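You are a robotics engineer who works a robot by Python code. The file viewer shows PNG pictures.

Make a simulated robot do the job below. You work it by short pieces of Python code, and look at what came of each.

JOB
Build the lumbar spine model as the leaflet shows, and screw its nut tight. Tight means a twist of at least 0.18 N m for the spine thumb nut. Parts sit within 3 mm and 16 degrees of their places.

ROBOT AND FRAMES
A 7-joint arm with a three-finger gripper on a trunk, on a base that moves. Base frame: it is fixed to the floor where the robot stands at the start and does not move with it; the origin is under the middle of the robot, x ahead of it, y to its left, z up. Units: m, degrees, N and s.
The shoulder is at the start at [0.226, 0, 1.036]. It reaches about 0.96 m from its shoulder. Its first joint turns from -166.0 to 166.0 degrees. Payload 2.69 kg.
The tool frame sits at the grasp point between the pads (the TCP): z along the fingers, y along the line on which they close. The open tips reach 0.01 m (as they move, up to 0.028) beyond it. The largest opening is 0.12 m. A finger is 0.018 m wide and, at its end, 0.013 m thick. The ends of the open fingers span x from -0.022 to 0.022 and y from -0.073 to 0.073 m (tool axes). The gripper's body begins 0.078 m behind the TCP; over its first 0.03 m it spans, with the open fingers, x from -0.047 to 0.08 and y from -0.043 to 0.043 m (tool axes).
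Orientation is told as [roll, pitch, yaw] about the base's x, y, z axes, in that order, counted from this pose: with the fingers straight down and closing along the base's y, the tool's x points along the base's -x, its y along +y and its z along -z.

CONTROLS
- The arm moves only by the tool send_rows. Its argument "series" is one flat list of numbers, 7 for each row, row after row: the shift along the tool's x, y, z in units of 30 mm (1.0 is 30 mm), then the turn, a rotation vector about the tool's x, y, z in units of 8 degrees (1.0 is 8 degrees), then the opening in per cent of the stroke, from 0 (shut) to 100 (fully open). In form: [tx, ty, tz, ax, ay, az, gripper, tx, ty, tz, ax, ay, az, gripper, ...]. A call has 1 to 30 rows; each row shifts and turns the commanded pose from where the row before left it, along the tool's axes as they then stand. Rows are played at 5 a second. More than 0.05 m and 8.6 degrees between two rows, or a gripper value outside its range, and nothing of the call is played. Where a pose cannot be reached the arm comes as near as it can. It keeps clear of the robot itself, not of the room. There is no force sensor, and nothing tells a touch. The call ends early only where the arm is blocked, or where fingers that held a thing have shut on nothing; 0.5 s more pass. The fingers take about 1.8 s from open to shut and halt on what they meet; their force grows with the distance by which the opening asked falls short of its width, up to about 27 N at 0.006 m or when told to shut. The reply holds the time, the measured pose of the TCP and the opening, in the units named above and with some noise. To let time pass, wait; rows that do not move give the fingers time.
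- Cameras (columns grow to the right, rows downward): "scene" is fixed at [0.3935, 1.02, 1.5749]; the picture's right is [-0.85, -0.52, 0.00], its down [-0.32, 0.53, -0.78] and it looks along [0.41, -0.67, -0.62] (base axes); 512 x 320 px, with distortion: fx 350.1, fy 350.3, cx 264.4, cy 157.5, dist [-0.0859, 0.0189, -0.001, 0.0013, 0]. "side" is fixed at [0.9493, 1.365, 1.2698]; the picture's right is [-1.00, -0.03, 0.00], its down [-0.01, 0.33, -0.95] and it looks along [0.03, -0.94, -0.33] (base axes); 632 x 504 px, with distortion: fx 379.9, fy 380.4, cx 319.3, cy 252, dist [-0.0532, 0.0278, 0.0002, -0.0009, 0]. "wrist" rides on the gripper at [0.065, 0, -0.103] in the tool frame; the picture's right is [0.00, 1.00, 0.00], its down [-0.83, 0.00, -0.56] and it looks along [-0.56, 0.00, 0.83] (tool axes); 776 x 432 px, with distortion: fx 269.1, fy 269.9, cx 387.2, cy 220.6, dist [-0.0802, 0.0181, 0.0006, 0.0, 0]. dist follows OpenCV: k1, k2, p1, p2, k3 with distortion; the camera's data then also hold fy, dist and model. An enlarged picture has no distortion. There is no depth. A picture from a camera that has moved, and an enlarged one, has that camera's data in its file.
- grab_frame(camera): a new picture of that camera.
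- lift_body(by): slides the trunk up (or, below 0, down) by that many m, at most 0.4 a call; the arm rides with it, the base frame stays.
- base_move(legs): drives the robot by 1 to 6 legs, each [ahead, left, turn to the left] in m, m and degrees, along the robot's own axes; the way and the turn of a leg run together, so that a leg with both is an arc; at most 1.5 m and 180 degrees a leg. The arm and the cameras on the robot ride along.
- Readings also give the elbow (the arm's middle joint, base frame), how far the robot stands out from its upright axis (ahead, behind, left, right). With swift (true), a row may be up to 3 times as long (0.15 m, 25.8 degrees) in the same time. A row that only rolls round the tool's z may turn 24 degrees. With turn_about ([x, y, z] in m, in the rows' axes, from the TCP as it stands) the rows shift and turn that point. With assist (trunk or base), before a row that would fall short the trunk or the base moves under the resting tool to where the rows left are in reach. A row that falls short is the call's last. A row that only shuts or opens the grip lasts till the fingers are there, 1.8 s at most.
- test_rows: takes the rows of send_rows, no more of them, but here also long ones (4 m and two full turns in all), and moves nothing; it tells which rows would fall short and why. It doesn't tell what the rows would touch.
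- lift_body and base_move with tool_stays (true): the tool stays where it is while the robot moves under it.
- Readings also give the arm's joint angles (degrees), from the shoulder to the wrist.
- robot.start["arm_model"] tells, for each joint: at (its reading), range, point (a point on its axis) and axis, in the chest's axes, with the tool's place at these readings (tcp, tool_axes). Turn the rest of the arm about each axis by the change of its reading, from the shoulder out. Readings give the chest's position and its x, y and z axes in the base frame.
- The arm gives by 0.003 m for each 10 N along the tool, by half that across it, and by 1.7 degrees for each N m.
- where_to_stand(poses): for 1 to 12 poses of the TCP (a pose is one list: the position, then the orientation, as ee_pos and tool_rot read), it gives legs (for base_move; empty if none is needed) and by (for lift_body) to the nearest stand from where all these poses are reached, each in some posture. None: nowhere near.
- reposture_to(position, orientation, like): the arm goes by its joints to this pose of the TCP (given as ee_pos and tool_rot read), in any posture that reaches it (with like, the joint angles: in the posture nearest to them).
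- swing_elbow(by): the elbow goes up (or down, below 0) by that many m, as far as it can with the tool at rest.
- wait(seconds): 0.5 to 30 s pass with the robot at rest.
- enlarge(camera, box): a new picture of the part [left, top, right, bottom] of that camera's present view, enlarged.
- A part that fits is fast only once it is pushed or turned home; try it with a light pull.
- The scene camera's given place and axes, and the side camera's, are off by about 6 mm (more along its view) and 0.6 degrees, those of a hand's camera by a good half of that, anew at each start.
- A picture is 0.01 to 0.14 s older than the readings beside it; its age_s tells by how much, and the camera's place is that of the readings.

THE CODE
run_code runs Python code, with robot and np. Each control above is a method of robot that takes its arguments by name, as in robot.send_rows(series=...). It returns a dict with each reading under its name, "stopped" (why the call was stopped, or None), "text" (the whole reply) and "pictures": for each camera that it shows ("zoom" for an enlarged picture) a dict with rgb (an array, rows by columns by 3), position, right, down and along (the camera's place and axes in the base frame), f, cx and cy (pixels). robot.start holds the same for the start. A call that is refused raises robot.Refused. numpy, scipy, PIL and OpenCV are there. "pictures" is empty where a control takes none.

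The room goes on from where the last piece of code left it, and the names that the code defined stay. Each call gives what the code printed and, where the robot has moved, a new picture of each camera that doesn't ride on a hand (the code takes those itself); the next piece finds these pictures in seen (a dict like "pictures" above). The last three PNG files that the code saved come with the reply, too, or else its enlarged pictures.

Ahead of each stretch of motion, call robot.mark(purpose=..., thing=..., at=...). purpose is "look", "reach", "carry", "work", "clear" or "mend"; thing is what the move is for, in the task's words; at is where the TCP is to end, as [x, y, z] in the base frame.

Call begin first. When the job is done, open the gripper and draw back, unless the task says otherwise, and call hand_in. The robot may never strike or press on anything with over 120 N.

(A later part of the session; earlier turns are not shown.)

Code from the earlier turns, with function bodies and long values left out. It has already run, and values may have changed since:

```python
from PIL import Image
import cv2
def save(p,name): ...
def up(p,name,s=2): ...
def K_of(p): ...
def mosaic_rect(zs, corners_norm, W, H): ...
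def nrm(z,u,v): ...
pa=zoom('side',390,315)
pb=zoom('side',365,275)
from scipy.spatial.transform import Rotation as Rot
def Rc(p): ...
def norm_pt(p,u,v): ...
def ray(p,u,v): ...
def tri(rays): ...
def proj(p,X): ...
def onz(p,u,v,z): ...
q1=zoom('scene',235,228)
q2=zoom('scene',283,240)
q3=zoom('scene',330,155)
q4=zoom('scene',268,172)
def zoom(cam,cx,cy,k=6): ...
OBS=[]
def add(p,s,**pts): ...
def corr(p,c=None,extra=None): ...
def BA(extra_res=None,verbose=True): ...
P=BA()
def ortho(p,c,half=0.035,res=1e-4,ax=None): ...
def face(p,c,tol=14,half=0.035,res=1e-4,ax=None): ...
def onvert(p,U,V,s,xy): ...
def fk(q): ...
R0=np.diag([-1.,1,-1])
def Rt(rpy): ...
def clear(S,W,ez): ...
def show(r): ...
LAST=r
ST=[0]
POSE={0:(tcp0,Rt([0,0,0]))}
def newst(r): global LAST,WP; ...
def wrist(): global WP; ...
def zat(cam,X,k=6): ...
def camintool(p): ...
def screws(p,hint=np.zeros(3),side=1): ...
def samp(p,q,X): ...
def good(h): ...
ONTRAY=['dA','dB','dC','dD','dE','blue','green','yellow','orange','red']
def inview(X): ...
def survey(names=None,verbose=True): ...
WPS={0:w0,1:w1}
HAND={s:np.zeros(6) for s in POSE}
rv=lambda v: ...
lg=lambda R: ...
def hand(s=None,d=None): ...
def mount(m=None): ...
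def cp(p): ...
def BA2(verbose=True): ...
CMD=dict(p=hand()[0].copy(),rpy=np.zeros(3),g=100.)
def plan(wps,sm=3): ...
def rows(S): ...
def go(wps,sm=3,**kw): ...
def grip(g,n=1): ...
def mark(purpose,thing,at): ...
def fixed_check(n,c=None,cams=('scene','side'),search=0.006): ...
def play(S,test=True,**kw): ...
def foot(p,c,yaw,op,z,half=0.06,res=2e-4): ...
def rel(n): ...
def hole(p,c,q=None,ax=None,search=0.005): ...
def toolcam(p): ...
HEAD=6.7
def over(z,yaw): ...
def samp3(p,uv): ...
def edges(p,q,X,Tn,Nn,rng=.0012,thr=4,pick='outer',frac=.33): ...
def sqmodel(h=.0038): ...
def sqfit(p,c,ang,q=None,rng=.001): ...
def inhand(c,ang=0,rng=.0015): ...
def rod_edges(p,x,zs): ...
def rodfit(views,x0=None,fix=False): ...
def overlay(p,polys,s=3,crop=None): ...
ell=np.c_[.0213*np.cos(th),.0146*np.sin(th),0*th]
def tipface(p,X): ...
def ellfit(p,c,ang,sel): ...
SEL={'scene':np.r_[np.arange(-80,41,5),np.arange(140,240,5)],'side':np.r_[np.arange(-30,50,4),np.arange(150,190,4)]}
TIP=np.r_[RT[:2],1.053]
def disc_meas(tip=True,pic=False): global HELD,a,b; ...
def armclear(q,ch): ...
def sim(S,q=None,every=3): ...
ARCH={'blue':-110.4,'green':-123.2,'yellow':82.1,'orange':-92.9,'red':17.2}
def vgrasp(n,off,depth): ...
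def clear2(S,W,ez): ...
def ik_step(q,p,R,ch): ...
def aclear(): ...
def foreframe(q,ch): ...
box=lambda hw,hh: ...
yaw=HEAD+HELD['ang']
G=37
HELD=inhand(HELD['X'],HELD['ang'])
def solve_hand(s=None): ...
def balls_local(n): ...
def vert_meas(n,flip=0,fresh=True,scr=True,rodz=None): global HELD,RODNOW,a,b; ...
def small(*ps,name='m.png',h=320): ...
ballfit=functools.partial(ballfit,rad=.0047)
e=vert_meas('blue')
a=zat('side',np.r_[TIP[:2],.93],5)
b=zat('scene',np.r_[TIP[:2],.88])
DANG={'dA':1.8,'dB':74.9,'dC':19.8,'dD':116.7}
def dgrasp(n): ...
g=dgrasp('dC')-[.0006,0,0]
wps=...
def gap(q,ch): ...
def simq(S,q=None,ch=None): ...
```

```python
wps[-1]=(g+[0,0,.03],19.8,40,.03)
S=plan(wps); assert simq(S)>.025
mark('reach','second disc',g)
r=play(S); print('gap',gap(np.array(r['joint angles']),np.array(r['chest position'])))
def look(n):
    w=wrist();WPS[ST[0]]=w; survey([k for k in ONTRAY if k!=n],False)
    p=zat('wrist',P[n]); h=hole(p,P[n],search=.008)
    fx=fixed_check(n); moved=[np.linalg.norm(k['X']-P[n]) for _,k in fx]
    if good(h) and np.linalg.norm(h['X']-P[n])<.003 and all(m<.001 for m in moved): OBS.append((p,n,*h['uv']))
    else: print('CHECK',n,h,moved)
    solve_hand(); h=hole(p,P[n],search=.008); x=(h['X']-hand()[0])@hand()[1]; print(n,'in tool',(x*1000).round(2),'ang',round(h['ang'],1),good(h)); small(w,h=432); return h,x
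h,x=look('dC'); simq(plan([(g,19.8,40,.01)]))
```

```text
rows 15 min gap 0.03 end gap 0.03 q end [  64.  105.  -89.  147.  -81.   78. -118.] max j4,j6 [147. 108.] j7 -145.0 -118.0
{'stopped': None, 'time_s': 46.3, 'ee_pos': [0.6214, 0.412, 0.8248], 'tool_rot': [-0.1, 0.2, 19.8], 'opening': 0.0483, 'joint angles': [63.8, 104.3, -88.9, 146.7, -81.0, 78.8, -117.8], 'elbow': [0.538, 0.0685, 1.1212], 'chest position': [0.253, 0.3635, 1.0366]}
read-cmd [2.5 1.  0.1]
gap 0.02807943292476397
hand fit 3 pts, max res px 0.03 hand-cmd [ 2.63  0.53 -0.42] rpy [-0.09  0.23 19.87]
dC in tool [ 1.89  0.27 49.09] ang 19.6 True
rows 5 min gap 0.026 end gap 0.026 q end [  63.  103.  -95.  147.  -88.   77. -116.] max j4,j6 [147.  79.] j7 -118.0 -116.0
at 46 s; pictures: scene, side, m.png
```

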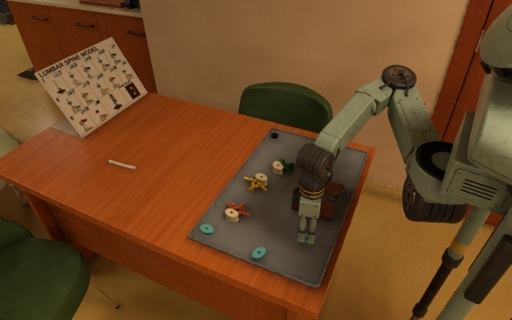

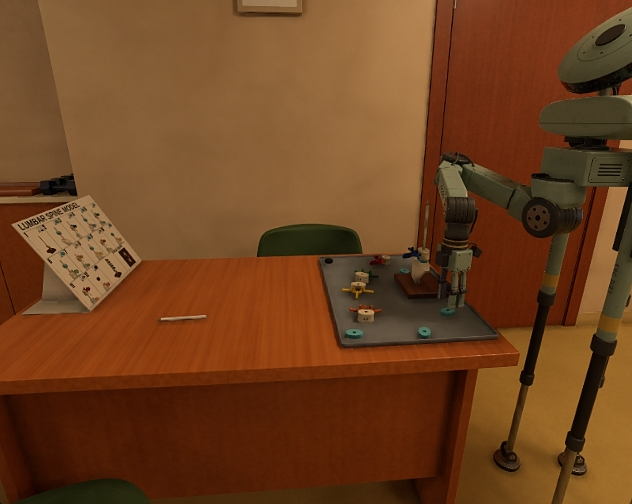

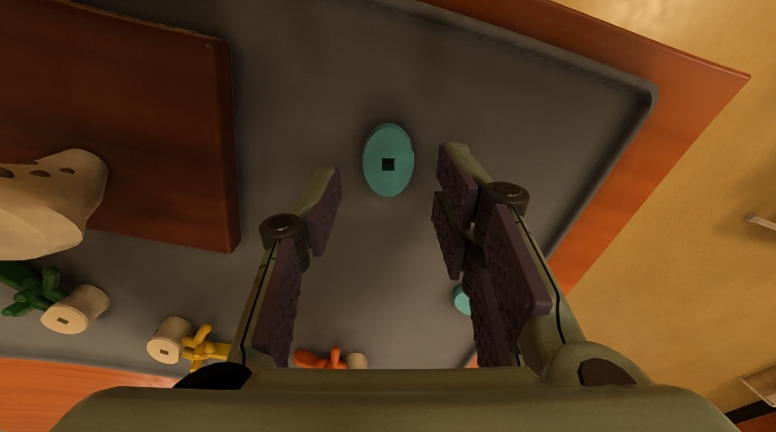

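```python
r=go([(g,[0,.9,19.7],38,.01)],sm=2)
h,x=look('dC')
def take(n,x,G):
    global HELD,TILT
    grip(G); ONTRAY.remove(n); HAND[ST[0]]=HAND[ST[0]-1].copy(); POSE[ST[0]]=POSE[ST[0]-1]
    TILT=Rot.from_matrix(hand()[1]@R0).as_euler('xyz',degrees=True)[:2]; HELD=inhand(x,0,rng=.002); small(HELD['p'])
if good(h) and abs(x[:2]).max()<.0018: take('dC',x,18)
```

```text
{'stopped': None, 'time_s': 47.4, 'ee_pos': [0.6201, 0.4106, 0.7943], 'tool_rot': [-0.2, 0.8, 19.9], 'opening': 0.0455, 'joint angles': [62.4, 102.7, -95.3, 146.8, -86.7, 77.1, -116.5], 'elbow': [0.5498, 0.0675, 1.1137], 'chest position': [0.2531, 0.3635, 1.0366]}
read-cmd [ 1.2 -0.4 -0.4]
hand fit 2 pts, max res px 0.0 hand-cmd [ 0.97 -0.31  0.35] rpy [-0.25  0.77 19.83]
dC in tool [-0.03  0.51 19.85] ang 19.8 True
{'stopped': None, 'time_s': 48.6, 'ee_pos': [0.6203, 0.4107, 0.7945], 'tool_rot': [-0.1, 0.8, 19.8], 'opening': 0.0273, 'joint angles': [62.4, 102.6, -95.2, 146.8, -86.7, 77.0, -116.5], 'elbow': [0.545, 0.066, 1.1124], 'chest position': [0.2531, 0.3635, 1.0366]}
read-cmd [ 1.4 -0.3 -0.2]
in hand [-0.41 -1.23 19.85] ang 0.12 side 7.81 28 0.17
at 49 s; pictures: scene, side, m.png
```

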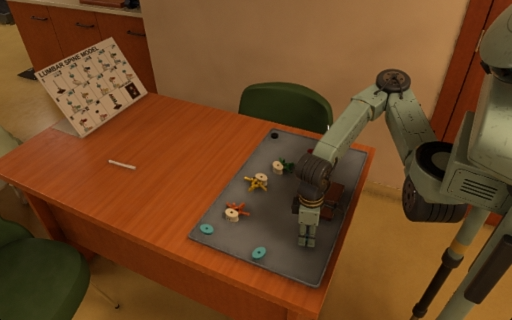

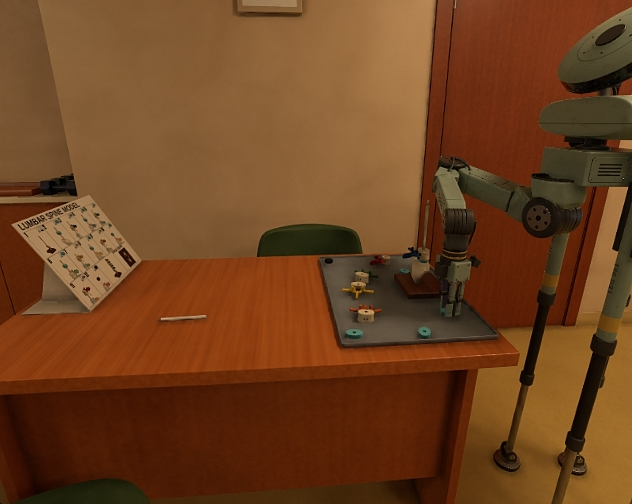

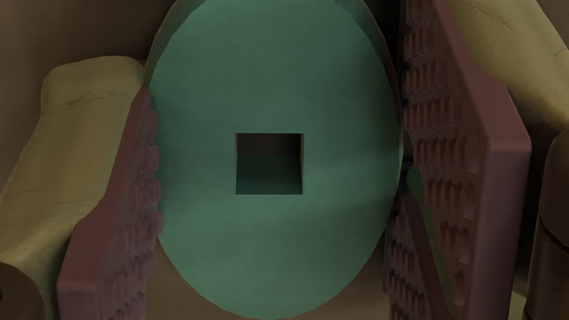

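```python
import io,contextlib
def quiet(f,*a,**k):
    with contextlib.redirect_stdout(io.StringIO()): return f(*a,**k)
def disc_meas(tip=False,rodz=None):
    global HELD,a,b,RODNOW
    w=wrist();WPS[ST[0]]=w; survey(verbose=False); solve_hand()
    H=inhand(HELD['X'],HELD['ang'])
    if not tip: HELD=H
    t,R=hand(); Xh=t+R@HELD['X']; X0=Xh.copy()
    a=zat('side',P['top']);b=zat('scene',P['top'])
    for it in range(3):
        ua=quiet(ellfit,a,Xh,HEAD+90,SEL['side']);ub=quiet(ellfit,b,Xh,HEAD+90,SEL['scene']); Xh,er=tri([ray(cp(a),*ua),ray(cp(b),*ub)])
    zt=min(1.03,Xh[2]-.03); rodz=np.linspace(zt-.035,zt,25) if rodz is None else rodz
    if len(rodz): RODNOW=rodfit([(a,rodz),(b,rodz)],np.r_[P['top'][:2],.00343,np.radians(HEAD)])
    e=Xh-P['top']; print('hole-tip fixed cams',(e*1000).round(2),round(er[0]*1000,2),'via hand',((X0-P['top'])*1000).round(2))
    if tip:
        uv=quiet(tipface,H['p'],P['top']+X0-Xh); o,d=ray(toolcam(H['p']),*uv); T=o+d*(HELD['X'][2]+e[2]-o[2])/d[2]
        e2=R@(HELD['X']-T); print('hole-tip wrist',(e2*1000).round(2)); e=(e+2*e2)/3
    polys=[Xh+ell@R.T,Xh+sqmodel()[0]@R.T,P['top'][None]]
    Image.fromarray(np.hstack([overlay(a,polys,3,160),overlay(b,polys,3,160),overlay(H['p'],[],1,160)])).save('m.png')
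    return e
RB=np.array([.00055,.0001,0]); G=18
yaw=HEAD-90+HELD['ang']+.1; tg=over(1.088,yaw)-RB; p0=CMD['p'].copy()
mark('carry','second disc',np.r_[tg[:2],0.984])
S=plan([(p0+[0,0,.04],[0,.9,15],G,.025),([.62,.405,.95],[0,0,-25],G,.045),([.635,.36,1.06],-65,G,.045),([.655,.29,1.10],yaw,G,.04),(tg+[0,0,.004],yaw,G,.025),(tg,yaw,G,.008)])
assert simq(S)>.02
r=play(S); e=disc_meas()
```

```text
rows 18 min gap 0.024 end gap 0.209 q end [ 85. 109. -53. 117. -54. 111. -52.] max j4,j6 [147. 111.] j7 -116.0 -47.0
{'stopped': None, 'time_s': 52.6, 'ee_pos': [0.6619, 0.2438, 1.0885], 'tool_rot': [-0.2, -0.1, -83.1], 'opening': 0.0273, 'joint angles': [86.9, 111.3, -54.0, 116.4, -52.9, 109.3, -53.9], 'elbow': [0.3975, 0.0385, 1.1842], 'chest position': [0.253, 0.3635, 1.0363]}
read-cmd [ 1.3 -0.5  0.5]
hand fit 2 pts, max res px 0.03 hand-cmd [ 1.23  0.26 -0.07] rpy [ -0.25  -0.04 -82.98]
in hand [-0.43 -1.22 19.85] ang 0.22 side 7.86 28 0.3
rod [0.6599 0.2436] -tip [-0.06 -0.31] side 6.85 [(50, 0.04), (50, 0.18)]
hole-tip fixed cams [ 0.79 -0.16 15.36] 0.15 via hand [ 0.61  0.12 15.03]
at 53 s; pictures: scene, side, m.png
```

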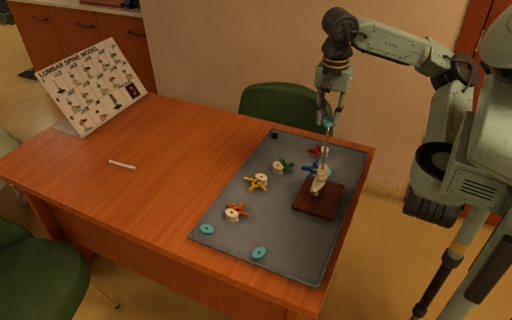

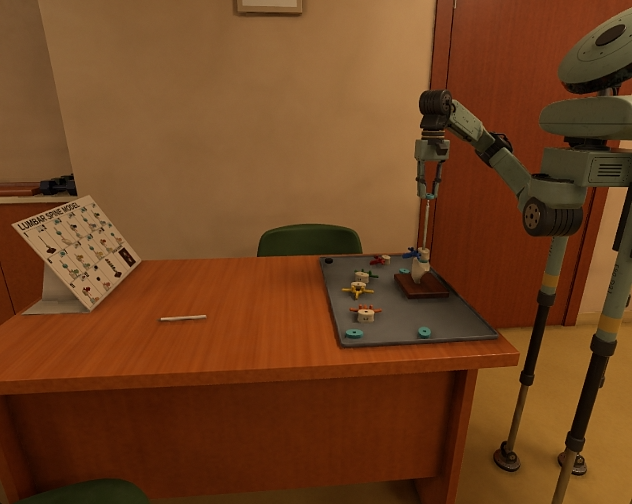

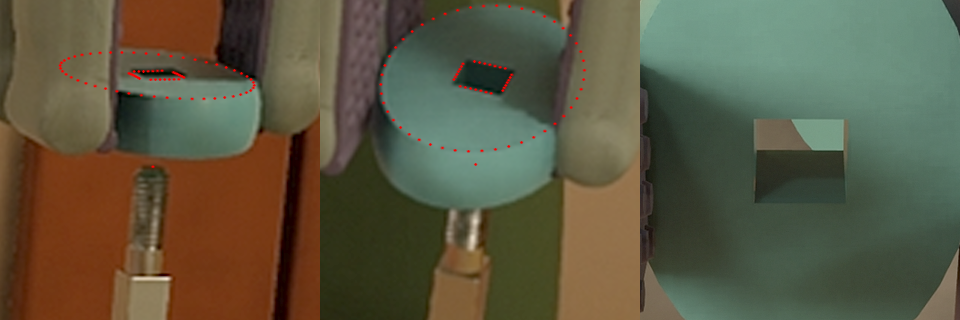

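```python
def to_stud(e,ztop):
    p0=CMD['p']-[e[0],e[1],0]
    return go([(p0-[0,0,.003],yaw,G,.003),(p0+[0,0,ztop-e[2]],yaw,G,.005)],sm=2)
def past(e,dz=.007,k=.8):
    p0=CMD['p']-[k*e[0],k*e[1],0]
    return go([(p0-[0,0,.0006],yaw,G,.0012),(p0-[0,0,dz],yaw,G,.002)],sm=1)
to_stud(e,-.0058); e=disc_meas(True)
past(e); e=disc_meas(True)
```

```text
{'stopped': None, 'time_s': 54.2, 'ee_pos': [0.6614, 0.2445, 1.0675], 'tool_rot': [-0.2, -0.1, -83.1], 'opening': 0.0273, 'joint angles': [87.3, 109.5, -55.6, 119.2, -54.6, 107.8, -53.4], 'elbow': [0.3974, 0.0339, 1.1765], 'chest position': [0.2531, 0.3635, 1.0363]}
read-cmd [1.6 0.  0.7]
hand fit 2 pts, max res px 0.04 hand-cmd [1.58 0.18 0.33] rpy [ -0.24  -0.13 -82.95]
in hand [-0.4  -1.21 19.85] ang 0.17 side 7.78 26 0.16
rod [0.6599 0.2435] -tip [-0.06 -0.35] side 6.81 [(50, 0.06), (50, 0.55)]
hole-tip fixed cams [ 0.17 -0.07 -5.15] 0.1 via hand [ 0.17  0.17 -5.73]
hole-tip wrist [ 0.07 -0.03 -5.15]
{'stopped': None, 'time_s': 55.3, 'ee_pos': [0.6604, 0.2449, 1.0601], 'tool_rot': [-0.2, -0.2, -83.0], 'opening': 0.0273, 'joint angles': [87.4, 108.9, -56.2, 120.1, -55.2, 107.3, -53.2], 'elbow': [0.4007, 0.0324, 1.169], 'chest position': [0.2531, 0.3635, 1.0363]}
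read-cmd [0.7 0.4 0.3]
hand fit 2 pts, max res px 0.02 hand-cmd [1.15 0.56 0.25] rpy [ -0.17  -0.21 -82.94]
in hand [-0.41 -1.22 19.85] ang 0.76 side 7.8 28 0.23
rod [0.6599 0.2436] -tip [-0.04 -0.28] side 6.8 [(50, 0.08), (50, 0.52)]
hole-tip fixed cams [  1.99  -4.56 -14.72] 0.68 via hand [ -0.32   0.56 -12.82]
hole-tip wrist [  2.1   -5.07 -14.71]
at 55 s; pictures: scene, side, m.png
```

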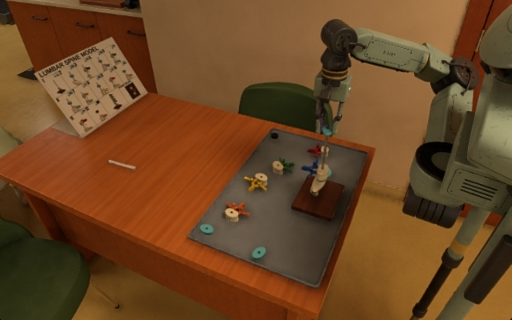

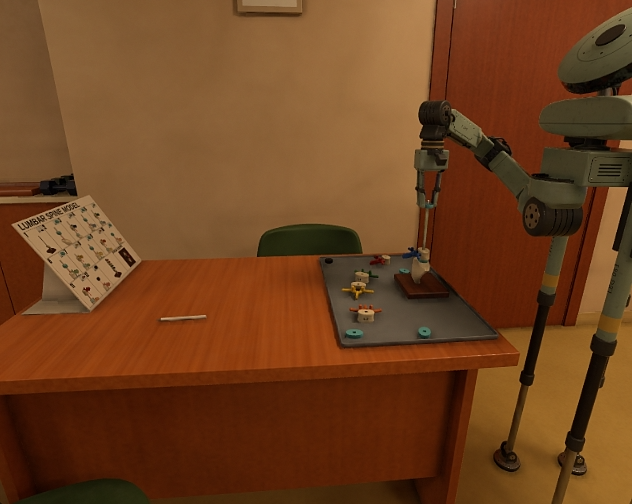

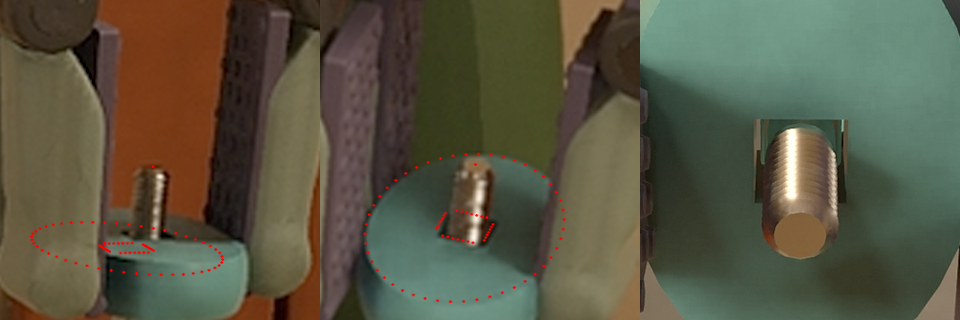

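```python
r=go([(np.r_[CMD['p'][:2]+[.0001,-.0002],0.983],yaw,G,.014)])
mark('clear','second disc',np.r_[CMD['p'][:2],1.09])
grip(38)
a=zat('side',np.r_[TIP[:2],.93],5);b=zat('scene',np.r_[TIP[:2],.9]);small(a,b,h=400,name='a.png')
g=vgrasp('green',.001,.009)-[.0008,0,0]; ya=ARCH['green']; p0=CMD['p'].copy()
S=plan([(p0+[0,0,.10],yaw,42,.04),(p0+[.03,-.01,.118],yaw-5,48,.04),([.81,.195,1.03],-115,54,.045),(np.r_[g[:2],.9],ya,54,.045),(g+[0,0,.028],ya,54,.03)])
assert simq(S)>.03
mark('reach','green vertebra L4',g)
play(S); h,x=look('green')
```

```text
{'stopped': None, 'time_s': 57.3, 'ee_pos': [0.6603, 0.2445, 0.9829], 'tool_rot': [-0.2, -0.2, -83.1], 'opening': 0.0273, 'joint angles': [90.4, 106.7, -65.4, 128.3, -61.5, 97.9, -53.4], 'elbow': [0.3822, 0.0233, 1.1542], 'chest position': [0.2531, 0.3635, 1.0371]}
read-cmd [ 0.5  0.2 -0.1]
{'stopped': None, 'time_s': 58.1, 'ee_pos': [0.6602, 0.2447, 0.9828], 'tool_rot': [-0.2, -0.2, -83.1], 'opening': 0.0456, 'joint angles': [90.4, 106.7, -65.4, 128.4, -61.5, 97.9, -53.4], 'elbow': [0.3822, 0.0233, 1.1542], 'chest position': [0.2531, 0.3635, 1.0371]}
read-cmd [ 0.4  0.4 -0.2]
rows 14 min gap 0.104 end gap 0.105 q end [ 69.  99. -92.  99. -82.  86. -27.] max j4,j6 [129. 108.] j7 -55.0 -27.0
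{'stopped': None, 'time_s': 61.4, 'ee_pos': [0.8424, 0.1909, 0.8382], 'tool_rot': [0.0, -0.1, -123.0], 'opening': 0.064, 'joint angles': [69.1, 100.0, -93.1, 99.0, -80.6, 85.5, -27.7], 'elbow': [0.5138, 0.0447, 1.0969], 'chest position': [0.253, 0.3635, 1.0362]}
read-cmd [0.4 1.5 0.2]
hand fit 3 pts, max res px 0.02 hand-cmd [ 0.91  0.36 -0.07] rpy [  -0.06   -0.01 -122.97]
green in tool [-1.36  0.14 46.73] ang 57.0 True
at 61 s; pictures: scene, side, a.png, m.png
```

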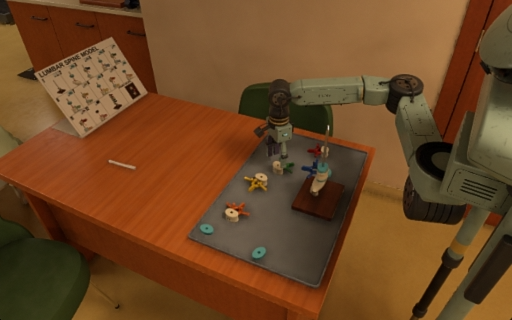

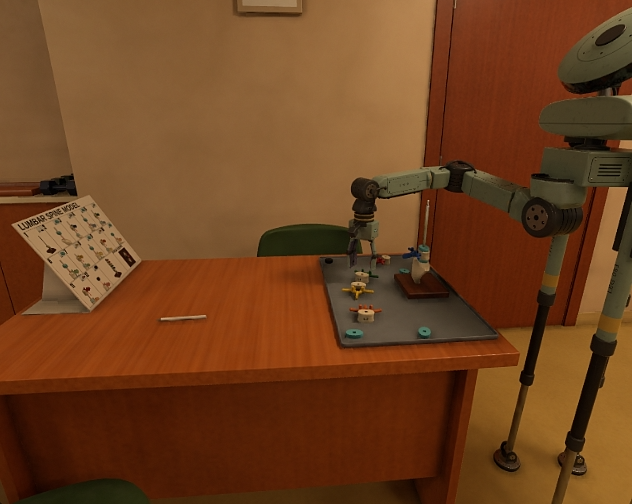

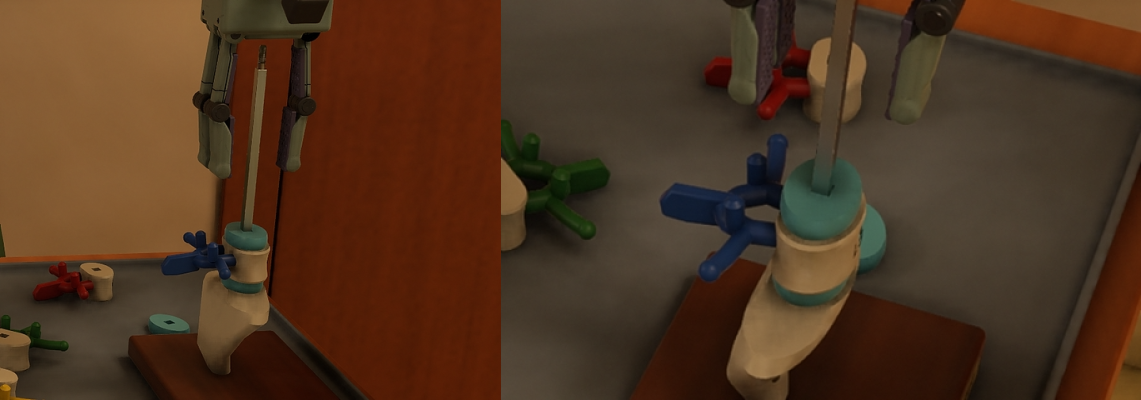

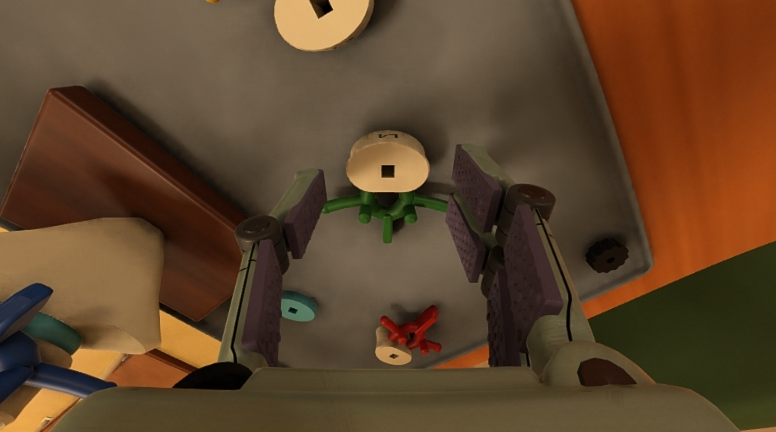

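```python
def vfoot(n,p,op,off,z=-.010,res=1e-4):
    A=rv([0,0,np.radians(ARCH[n])]); im=ortho(p,P[n]+A@[.015,0,z],.05,res,(A[:,1]*-1,A[:,0]))[250:750].copy()
    for s in(1,-1): cv2.rectangle(im,(int(500+s*op/2/res),int(250-(.022-off-.015)/res)),(int(500+s*(op/2+.013)/res),int(250-(.004-off-.015)/res)),(255,255,0),1)
    return im
pz=zat('wrist',P['green']+[-.008,-.012,0],4)
old=lambda n,st:[o[0] for o in OBS if o[1]==n and o[0]['cam']=='wrist' and o[0]['st']==st][0]
Image.fromarray(np.vstack([vfoot('green',pz,.0485,.0014),vfoot('yellow',old('yellow',7),.046,.0014),vfoot('red',old('red',1),.040,.0014)])).resize((800,1200)).save('a.png')
```

```text
at 61 s; pictures: a.png
```

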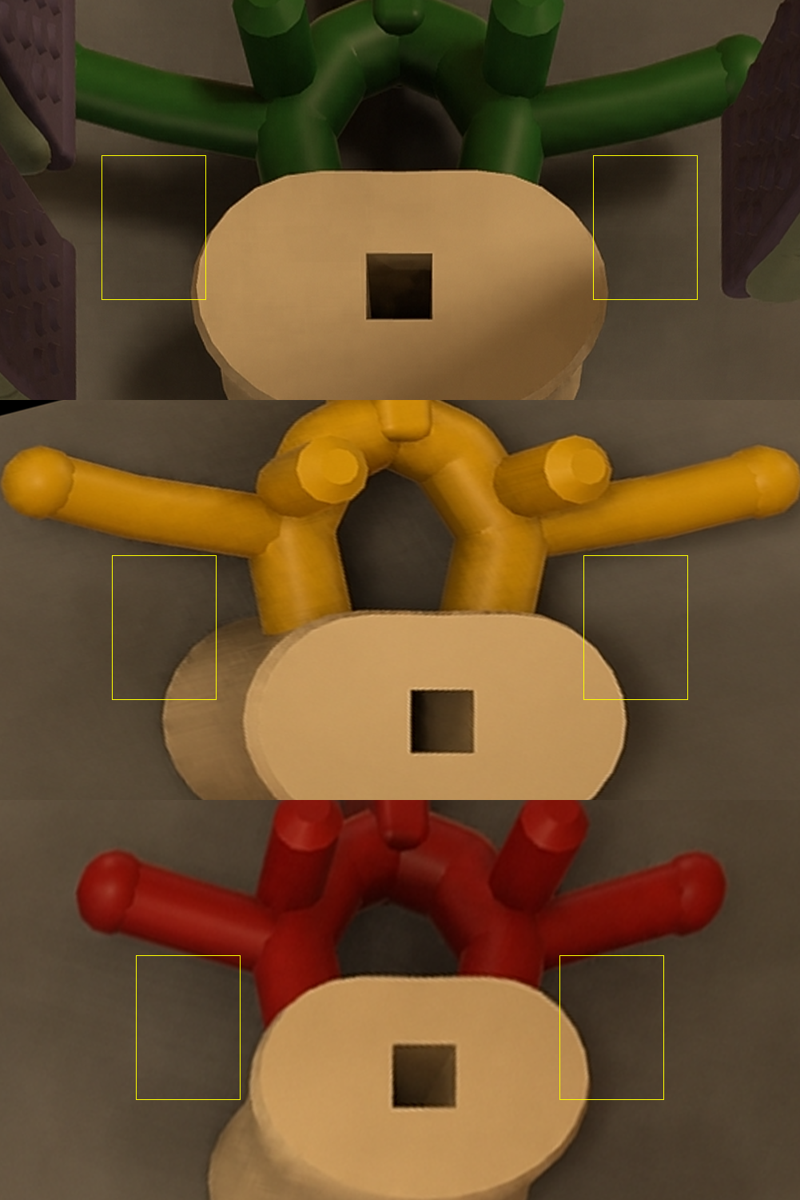

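```python
r=go([(g+[0,0,.0004],ya-.1,54,.01)],sm=2)
h,x=look('green')
assert good(h) and abs(x[0]+.0014)<.001 and abs(x[1])<.002
G=35; take('green',x,G)
assert abs(HELD['ang'])<3 and .046<LAST['opening']<.051
RB=np.array([.0007,-.0002,0])
yaw=HEAD+HELD['ang']; tg=over(1.053+.031+HELD['X'][2],yaw)-RB
mark('carry','green vertebra L4',np.r_[tg[:2],0.983])
p0=CMD['p'].copy()
S=plan([(p0+[0,0,.04],CMD['rpy'][2]+4,G,.025),([.80,.20,1.04],-35,G,.045),([.72,.225,1.112],-3,G,.04),(tg+[0,0,.005],yaw,G,.025),(tg,yaw,G,.008)])
assert simq(S)>.03
play(S); e=vert_meas('green'); small(a,HELD['p'])
```

```text
{'stopped': None, 'time_s': 62.6, 'ee_pos': [0.8435, 0.1898, 0.8102], 'tool_rot': [0.0, -0.1, -123.0], 'opening': 0.064, 'joint angles': [68.9, 98.2, -95.4, 99.3, -82.8, 83.5, -27.3], 'elbow': [0.5124, 0.0457, 1.0799], 'chest position': [0.2531, 0.3635, 1.0362]}
read-cmd [ 1.5  0.4 -0.2]
hand fit 1 pts, max res px 0.0 hand-cmd [0.68 0.07 0.09] rpy [  -0.    -0.1 -123. ]
green in tool [-0.96  0.13 19.29] ang 57.0 True
{'stopped': None, 'time_s': 63.9, 'ee_pos': [0.8433, 0.1897, 0.81], 'tool_rot': [0.0, -0.1, -123.0], 'opening': 0.0484, 'joint angles': [69.0, 98.1, -95.4, 99.4, -82.9, 83.4, -27.3], 'elbow': [0.5141, 0.0416, 1.0822], 'chest position': [0.2531, 0.3635, 1.0362]}
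read-cmd [ 1.3  0.3 -0.4]
in hand [-0.97  0.41 19.29] ang 0.27 side 7.73 28 0.07
rows 21 min gap 0.102 end gap 0.211 q end [  81.  106.  -49.  115.  -55.  117. -139.] max j4,j6 [115. 117.] j7 -139.0 -27.0
{'stopped': None, 'time_s': 68.6, 'ee_pos': [0.6602, 0.2434, 1.1028], 'tool_rot': [-0.1, 0.1, 7.3], 'opening': 0.0484, 'joint angles': [85.6, 110.8, -51.8, 114.7, -52.5, 112.3, -143.4], 'elbow': [0.4051, 0.039, 1.1814], 'chest position': [0.2528, 0.3641, 1.0354]}
read-cmd [ 1.9 -0.2 -0.5]
hand fit 4 pts, max res px 0.11 hand-cmd [ 1.13  0.18 -0.57] rpy [-0.1   0.28  7.05]
hand fit 12 pts, max res px 0.26 hand-cmd [ 1.27  0.03 -0.47] rpy [-0.08  0.3   7.05]
in hand [-1.    0.39 19.29] ang 0.23 side 7.73 28 0.09
ball - predicted [ 0.39 -0.28 -0.61] 0.17 (25, 0.26, np.float64(4.69)) (25, 0.13, np.float64(4.67)) heading 6.83
rod [0.6599 0.244 ] -tip [-0.06  0.11] side 6.88 [(50, 0.05), (50, 0.13)]
hole - tip [ 0.51  0.18 30.46]
at 69 s; pictures: scene, side, m.png
```

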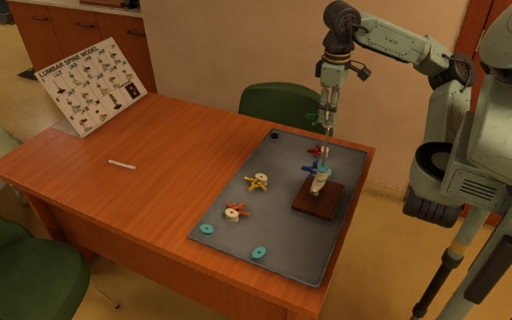

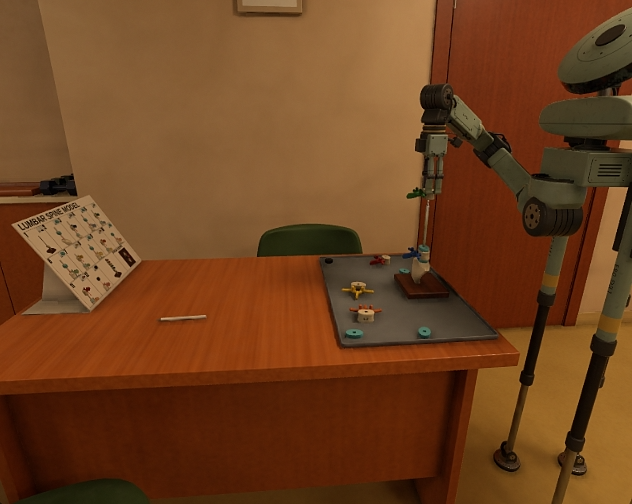

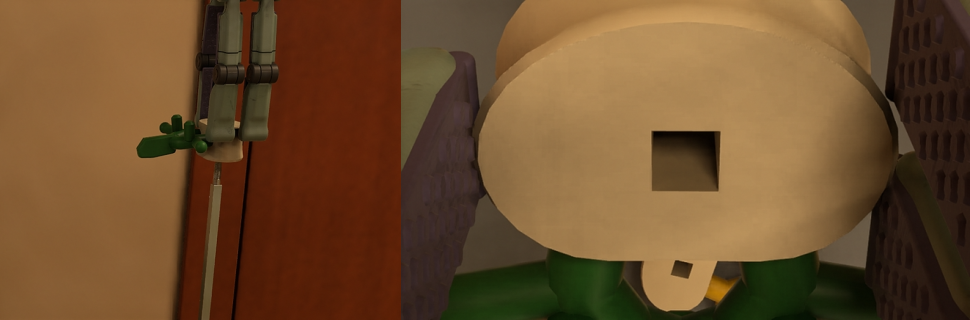

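```python
BL={}
for n,ps in (('blue',(q2,pa)),('green',(q4,pb)),('yellow',(q4,pb)),('orange',(q1,pa)),('red',(q3,pb,wa))):
    A=rv([0,0,np.radians(ARCH[n])]); out=[]
    for i in(1,2):
        B=P[n[0]+'B%d'%i]; root=P[n]+A@(((B-P[n])@A)*[.7,.3,1])
        X,er=tri([ray(cp(p),*ballfit(p,B,root)[0]) for p in ps]); out.append((X-P[n])@A); print(n,(out[-1]*1000).round(2),np.round(np.array(er)*1000,2))
    L=np.array(out); BL[n]=np.array([L[:,0].mean(),abs(L[:,1]).mean(),L[:,2].mean()])
def balls_local(n): return BL[n]
def tilt(n,flip=0):
    t,R=hand(); Xh=t+R@HELD['X']; hd=Rot.from_matrix(R@R0).as_euler('xyz',degrees=True)[2]-HELD['ang']+flip; A=rv([0,0,np.radians(hd)]); L=BL[n]; dz=[]
    for s in(1,-1):
        B=Xh+A@(L*[1,s,1]); uv,inf=ballfit(a,B,Xh+A@(L*[.7,.3*s,1])); X=onvert(a,*uv,1,B[:2]); dz.append(X[2]-B[2]); print('  ball',s,((X-B)*1000).round(2),inf)
    pr=np.degrees([(dz[0]-dz[1])/2/L[1],-np.mean(dz)/L[0]]); print('part roll, pitch',pr.round(2)); return pr
e=vert_meas('green',fresh=False); pr=tilt('green'); small(a,h=504)
```

```text
blue [ 30.89  43.97 -10.01] [0.04 0.04]
blue [ 31.06 -43.82 -10.11] [0.04 0.04]
green [30.04 41.92 -9.85] [0.01 0.01]
green [ 30.26 -41.94  -9.88] [0.05 0.05]
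yellow [ 29.79 -44.87  -9.97] [0.01 0.01]
yellow [29.9  44.9  -9.92] [0.01 0.01]
orange [ 29.06  39.98 -10.05] [0.01 0.01]
orange [ 29.33 -39.8  -10.05] [0.01 0.01]
red [ 28.5  -35.69 -10.29] [0.16 0.18 0.08]
red [ 28.57  35.77 -10.05] [0.11 0.15 0.07]
hand fit 12 pts, max res px 0.26 hand-cmd [ 1.27  0.03 -0.47] rpy [-0.08  0.3   7.05]
in hand [-1.02  0.4  19.29] ang 0.36 side 7.72 28 0.07
ball - predicted [ 0.24  0.04 -0.67] 0.17 (25, 0.27, np.float64(4.69)) (25, 0.11, np.float64(4.68)) heading 6.7
rod [0.6599 0.244 ] -tip [-0.06  0.11] side 6.88 [(50, 0.05), (50, 0.12)]
hole - tip [ 0.53  0.2  30.46]
  ball 1 [ 0.33 -0.08 -0.56] (25, 0.27, np.float64(4.69))
  ball -1 [ 0.1  -0.02 -0.55] (25, 0.09, np.float64(4.55))
part roll, pitch [-0.01  1.05]
at 69 s; pictures: m.png
```

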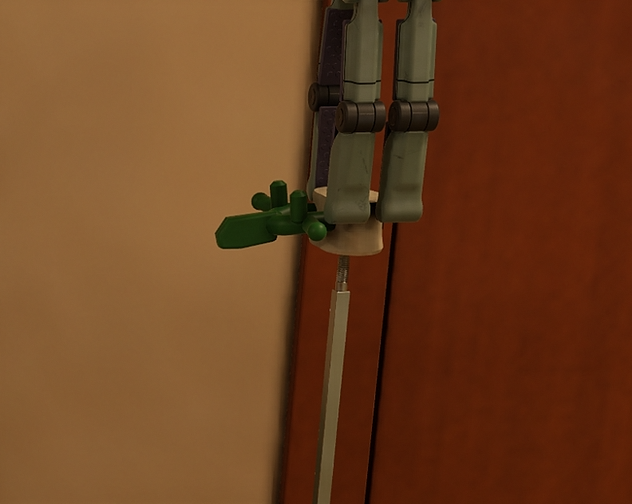

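```python
def setdepth(z):
    o=mount()[0]; HELD['X']=o+(HELD['X']-o)*(z-o[2])/(HELD['X'][2]-o[2])
setdepth(.0196); e=np.array([.0007,.0001,.03015]); yaw=np.array([0,-.2,CMD['rpy'][2]])
to_stud(e,.0102); e=vert_meas('green')
past(e-[0,.0001,0],.009); e=vert_meas('green'); small(a,HELD['p'])
```

```text
{'stopped': None, 'time_s': 70.0, 'ee_pos': [0.6589, 0.2438, 1.0834], 'tool_rot': [-0.1, 0.1, 7.3], 'opening': 0.0484, 'joint angles': [86.1, 108.8, -53.1, 117.6, -54.1, 110.8, -142.6], 'elbow': [0.4022, 0.0331, 1.1711], 'chest position': [0.2528, 0.3641, 1.0354]}
read-cmd [1.3 0.3 0.1]
hand fit 4 pts, max res px 0.17 hand-cmd [ 1.09 -0.08 -0.59] rpy [-0.08  0.08  7.29]
hand fit 12 pts, max res px 0.24 hand-cmd [ 0.99 -0.07 -0.54] rpy [-0.09  0.06  7.29]
in hand [-1.15  0.4  19.6 ] ang 0.25 side 7.74 28 0.1
ball - predicted [ 0.29  0.05 -0.42] 0.22 (25, 0.22, np.float64(4.7)) (25, 0.36, np.float64(4.7)) heading 7.03
rod [0.6599 0.244 ] -tip [-0.05  0.14] side 6.82 [(50, 0.07), (50, 0.35)]
hole - tip [-0.24  0.02 10.14]
{'stopped': None, 'time_s': 71.3, 'ee_pos': [0.6579, 0.2446, 1.0737], 'tool_rot': [-0.1, 0.0, 7.3], 'opening': 0.0484, 'joint angles': [86.2, 108.0, -53.7, 118.7, -54.8, 110.2, -142.4], 'elbow': [0.4041, 0.0296, 1.166], 'chest position': [0.2528, 0.3641, 1.0354]}
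read-cmd [ 0.1  1.1 -0.6]
hand fit 3 pts, max res px 0.15 hand-cmd [0.44 0.14 0.1 ] rpy [-0.12 -0.    7.28]
hand fit 11 pts, max res px 0.19 hand-cmd [ 0.66 -0.08  0.13] rpy [-0.09  0.03  7.28]
in hand [-1.15  0.4  19.6 ] ang 0.25 side 7.74 28 0.06
ball - predicted [ 0.33 -0.3  -0.31] 0.07 (25, 0.24, np.float64(4.7)) (25, 0.09, np.float64(4.5)) heading 7.03
rod [0.6599 0.244 ] -tip [-0.05  0.11] side 6.81 [(50, 0.06), (49, 0.44)]
hole - tip [-0.38  0.08  1.81]
at 71 s; pictures: scene, side, m.png
```

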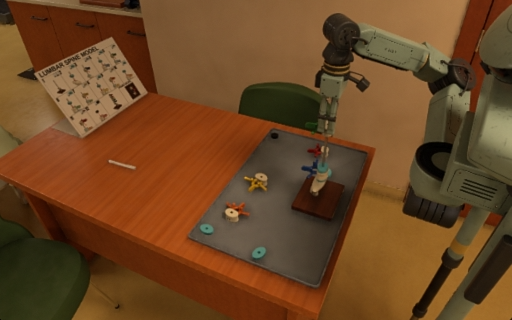

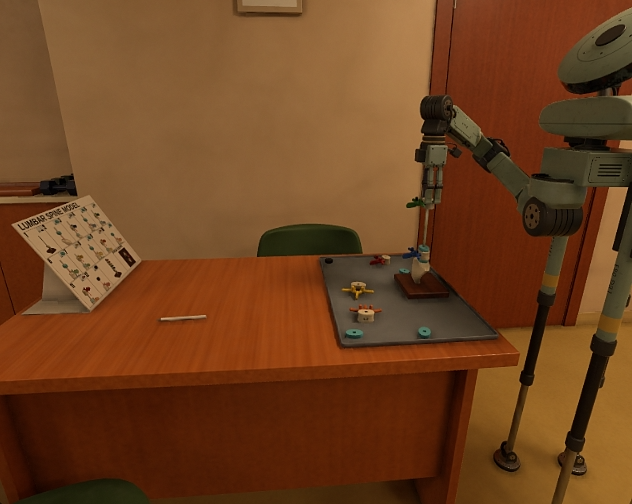

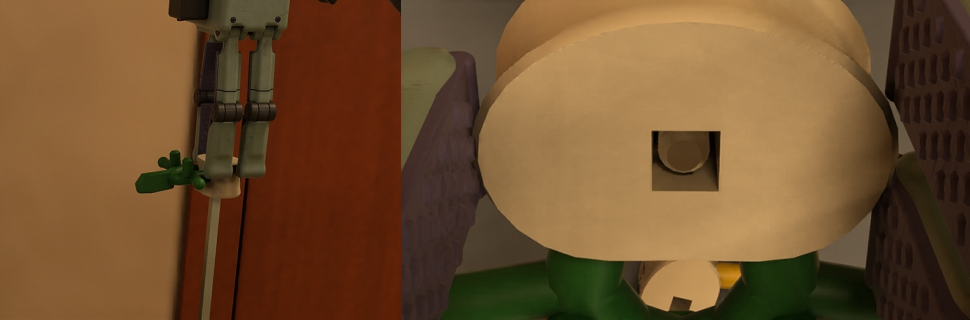

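```python
r=go([(np.r_[CMD['p'][:2]+[.0002,0],0.983],yaw,G,.014)])
mark('clear','green vertebra L4',np.r_[CMD['p'][:2],1.09])
grip(54)
a=zat('side',np.r_[TIP[:2],.93],5);b=zat('scene',np.r_[TIP[:2],.9]);small(a,b,h=400,name='a.png')
g=dgrasp('dD')-[.0008,.0002,0]; ya=DANG['dD']-180; p0=CMD['p'].copy()
S=plan([(p0+[0,0,.10],[0,0,-5],52,.04),(p0+[0,-.03,.118],-15,45,.04),([.68,.11,1.04],-55,40,.045),([.686,.105,.93],ya,40,.045),(g+[0,0,.028],ya,40,.03)])
assert simq(S)>.03
mark('reach','third disc',g)
play(S); h,x=look('dD')
```

```text
{'stopped': None, 'time_s': 73.5, 'ee_pos': [0.6582, 0.2437, 0.9819], 'tool_rot': [0.1, -0.3, 7.2], 'opening': 0.0484, 'joint angles': [90.0, 104.2, -64.3, 128.8, -62.6, 99.8, -142.7], 'elbow': [0.3834, 0.0187, 1.1401], 'chest position': [0.2526, 0.363, 1.0365]}
read-cmd [ 0.2  0.2 -1.1]
{'stopped': None, 'time_s': 74.3, 'ee_pos': [0.6582, 0.2437, 0.9819], 'tool_rot': [0.1, -0.3, 7.2], 'opening': 0.0652, 'joint angles': [90.0, 104.2, -64.3, 128.8, -62.6, 99.8, -142.7], 'elbow': [0.3834, 0.0187, 1.1401], 'chest position': [0.2526, 0.363, 1.0365]}
read-cmd [ 0.2  0.2 -1.1]
rows 17 min gap 0.102 end gap 0.102 q end [ 97.  99. -92. 121. -83.  84. -94.] max j4,j6 [129. 109.] j7 -142.0 -94.0
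{'stopped': None, 'time_s': 78.1, 'ee_pos': [0.6865, 0.1116, 0.8226], 'tool_rot': [-0.3, 0.0, -63.0], 'opening': 0.0466, 'joint angles': [97.2, 96.5, -90.2, 120.6, -84.5, 86.7, -94.0], 'elbow': [0.344, 0.007, 1.0757], 'chest position': [0.2524, 0.3643, 1.0362]}
read-cmd [ 0.5 -1.7 -0.2]
hand fit 2 pts, max res px 0.02 hand-cmd [ 0.76  0.15 -0.17] rpy [ -0.3   -0.   -62.84]
dD in tool [ 0.02  0.31 47.33] ang 26.7 True
at 78 s; pictures: scene, side, a.png, m.png
```

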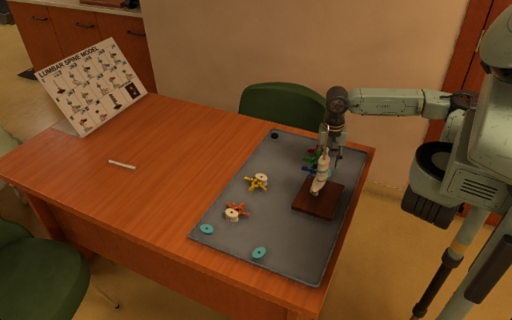

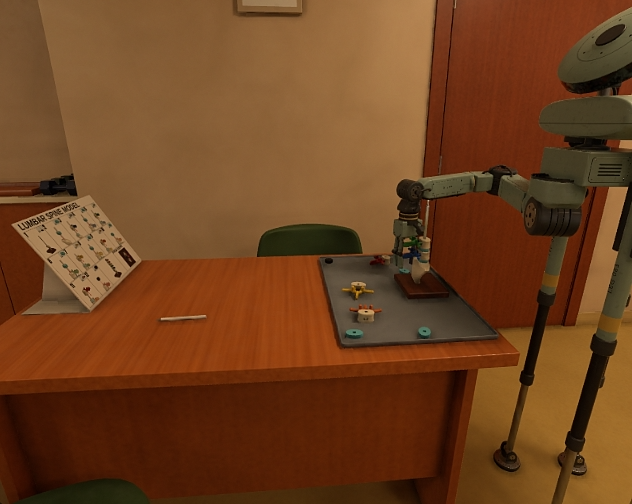

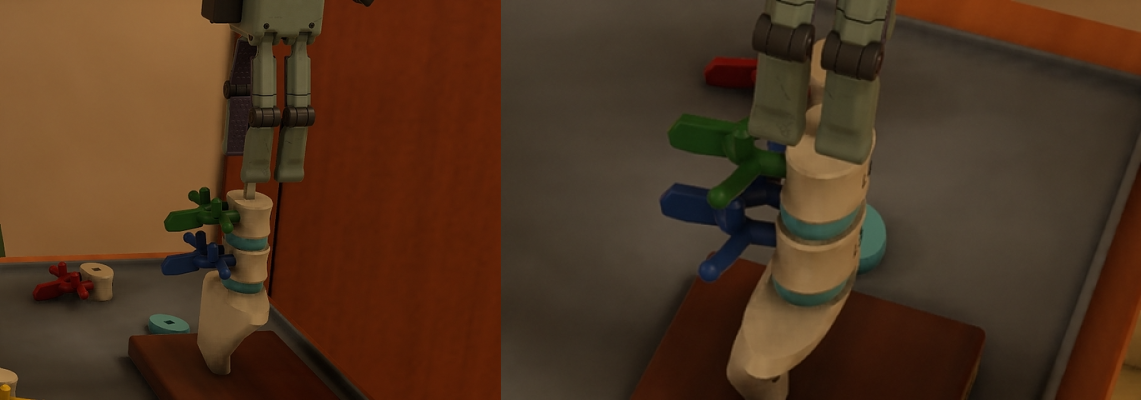

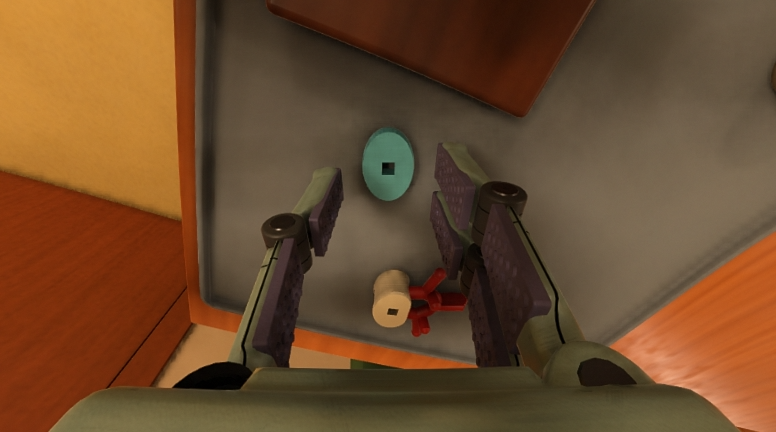

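```python
r=go([(g+hand()[1]@[0,.0009,0],ya-.3,38,.01)],sm=2)
h,x=look('dD'); assert good(h) and abs(x[:2]).max()<.0018
G=18; take('dD',x,G); assert abs(HELD['ang'])<3 and .026<LAST['opening']<.029
RB=np.array([.0011,.0002,0])
yaw=HEAD-90+HELD['ang']-.1; tg=over(1.088,yaw)-RB; p0=CMD['p'].copy()
mark('carry','third disc',np.r_[tg[:2],0.983])
S=plan([(p0+[0,-.003,.04],ya,G,.025),([.686,.105,.92],ya,G,.045),([.68,.12,1.045],yaw,G,.045),([.666,.2,1.10],yaw,G,.04),(tg+[0,0,.004],yaw,G,.025),(tg,yaw,G,.008)])
assert simq(S)>.02
r=play(S); e=disc_meas()
```

```text
{'stopped': None, 'time_s': 79.2, 'ee_pos': [0.6868, 0.1138, 0.7964], 'tool_rot': [-0.3, 0.1, -63.4], 'opening': 0.0466, 'joint angles': [96.8, 94.8, -93.6, 120.6, -87.6, 84.7, -93.0], 'elbow': [0.3434, 0.0019, 1.0612], 'chest position': [0.2524, 0.3643, 1.0362]}
read-cmd [-0.   0.1  1.6]
hand fit 2 pts, max res px 0.01 hand-cmd [0.78 0.37 0.89] rpy [ -0.3    0.14 -63.35]
dD in tool [-0.21 -0.85 20.39] ang 26.7 True
{'stopped': None, 'time_s': 80.5, 'ee_pos': [0.6867, 0.1138, 0.7965], 'tool_rot': [-0.3, 0.1, -63.4], 'opening': 0.0281, 'joint angles': [96.8, 94.7, -93.6, 120.6, -87.6, 84.7, -93.0], 'elbow': [0.3434, 0.0019, 1.0612], 'chest position': [0.2524, 0.3643, 1.0362]}
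read-cmd [-0.1  0.1  1.7]
Traceback (most recent call last):
  File "code58", line 3, in <module>
    G=18; take('dD',x,G); assert abs(HELD['ang'])<3 and .026<LAST['opening']<.029
          ~~~~^^^^^^^^^^
  File "code49", line 6, in take
    TILT=Rot.from_matrix(hand()[1]@R0).as_euler('xyz',degrees=True)[:2]; HELD=inhand(x,0,rng=.002); small(HELD['p'])
                                                                              ~~~~~~^^^^^^^^^^^^^^
  File "code27", line 37, in inhand
    t,R=hand(); p=zat('wrist',t+R@c); h=sqfit(p,np.array(c),ang,q=toolcam(p),rng=rng); h['p']=p
                                                                                       ~^^^^^
TypeError: 'NoneType' object does not support item assignment
at 81 s; pictures: scene, side, m.png
```

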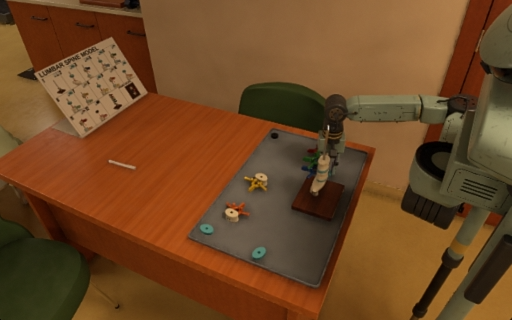

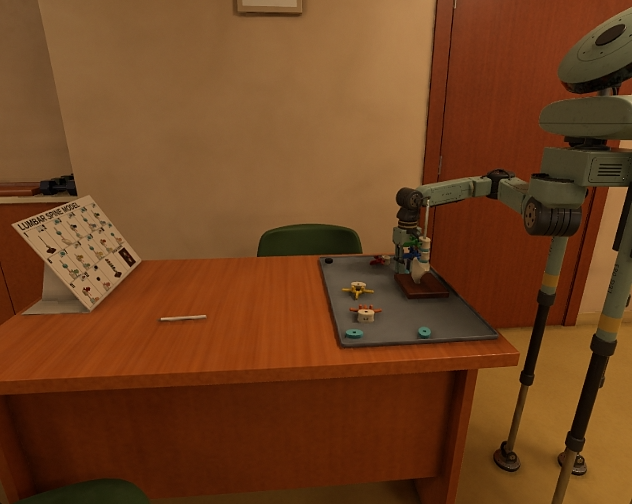

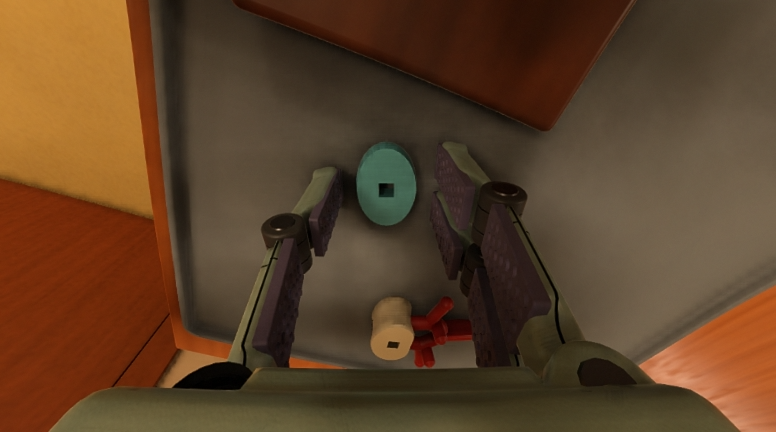

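```python
pz=zat('wrist',P['dD'],3); small(pz,h=600)
print(hole(pz,x,q=toolcam(pz),search=.008))
```

```text
{'X': array([-0.0007,  0.0013,  0.0204]), 'ang': 0.9453181021989293, 'side': array([7.7603, 7.6379]), 'rms': 0.015696377970620637, 'score': 0.8416461944580078, 'uv': array([400.3089, 223.5839]), 'n': 44}
at 81 s; pictures: m.png
```

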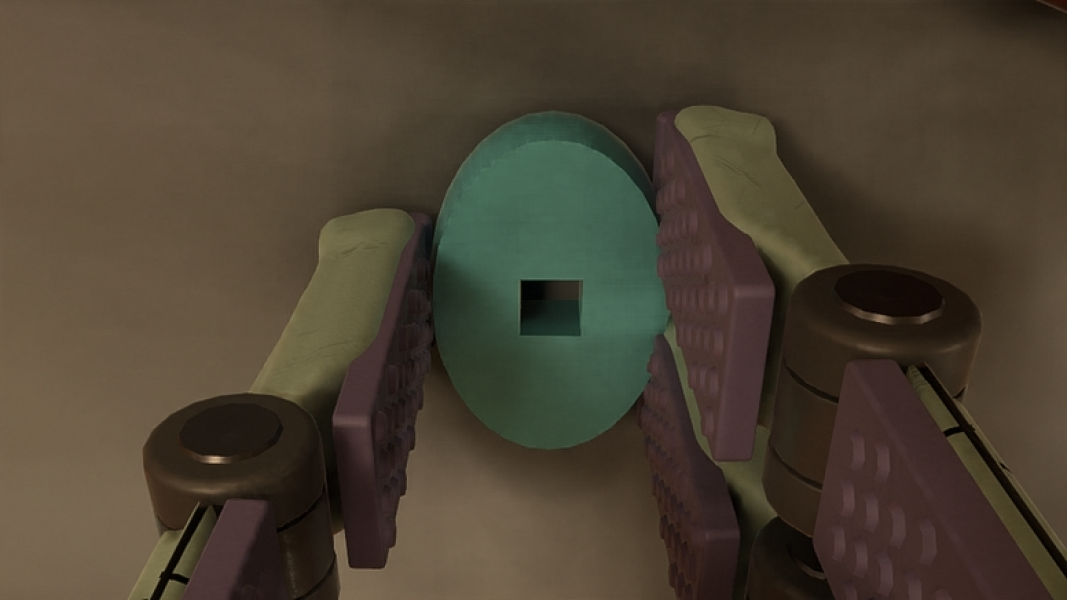

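```python
def inhand(c,ang=0,rng=.0012):
    t,R=hand(); p=zat('wrist',t+R@c); q=toolcam(p); c=np.array(c); cands=[]
    h0=hole(p,c,q=q,search=.005); starts=[(c,ang)]+([(h0['X'],(h0['ang']+45)%90-45)] if h0 else [])+[(c+[0,d,0],ang) for d in(-.002,.002)]
    for c_,a_ in starts:
        h=sqfit(p,c_,a_,q=q,rng=rng)
        if h: cands.append(h)
        if h and h['n']==28 and h['rms']<.2 and abs(h['side']-7.75)<.15: break
    h=max(cands,key=lambda h:h['n']-10*h['rms']-10*abs(h['side']-7.75)); h['p']=p
    print('in hand',(h['X']*1000).round(2),'ang',round(h['ang'],2),'side',round(h['side'],2),h['n'],round(h['rms'],2)); return h
HELD=inhand(x)
RB=np.array([.0011,.0002,0])
yaw=HEAD-90+HELD['ang']-.1; tg=over(1.0685+HELD['X'][2],yaw)-RB; p0=CMD['p'].copy()
mark('carry','third disc',np.r_[tg[:2],0.983])
S=plan([(p0+[0,-.003,.04],ya,G,.025),([.686,.105,.92],ya,G,.045),([.68,.12,1.045],yaw,G,.045),([.666,.2,1.10],yaw,G,.04),(tg+[0,0,.004],yaw,G,.025),(tg,yaw,G,.008)])
assert simq(S)>.02
r=play(S); e=disc_meas()
```

```text
in hand [-0.69  1.34 20.39] ang 0.65 side 7.75 28 0.3
rows 14 min gap 0.101 end gap 0.215 q end [ 88. 112. -54. 117. -52. 108. -55.] max j4,j6 [121. 109.] j7 -95.0 -55.0
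{'stopped': None, 'time_s': 83.8, 'ee_pos': [0.6569, 0.2424, 1.09], 'tool_rot': [0.0, 0.2, -82.4], 'opening': 0.0281, 'joint angles': [88.4, 112.0, -53.9, 117.0, -52.0, 108.4, -55.4], 'elbow': [0.3924, 0.0399, 1.1907], 'chest position': [0.2523, 0.3643, 1.0362]}
read-cmd [-0.5 -1.8  1.1]
hand fit 1 pts, max res px 0.0 hand-cmd [-0.61 -1.42  1.03] rpy [ -0.01   0.24 -82.37]
in hand [-0.7   1.28 20.39] ang 0.74 side 7.81 26 0.16
rod [0.6599 0.2436] -tip [-0.07 -0.31] side 6.84 [(50, 0.05), (50, 0.17)]
hole-tip fixed cams [-1.07 -1.22 15.91] 0.21 via hand [-1.78 -1.54 16.47]
at 84 s; pictures: scene, side, m.png
```

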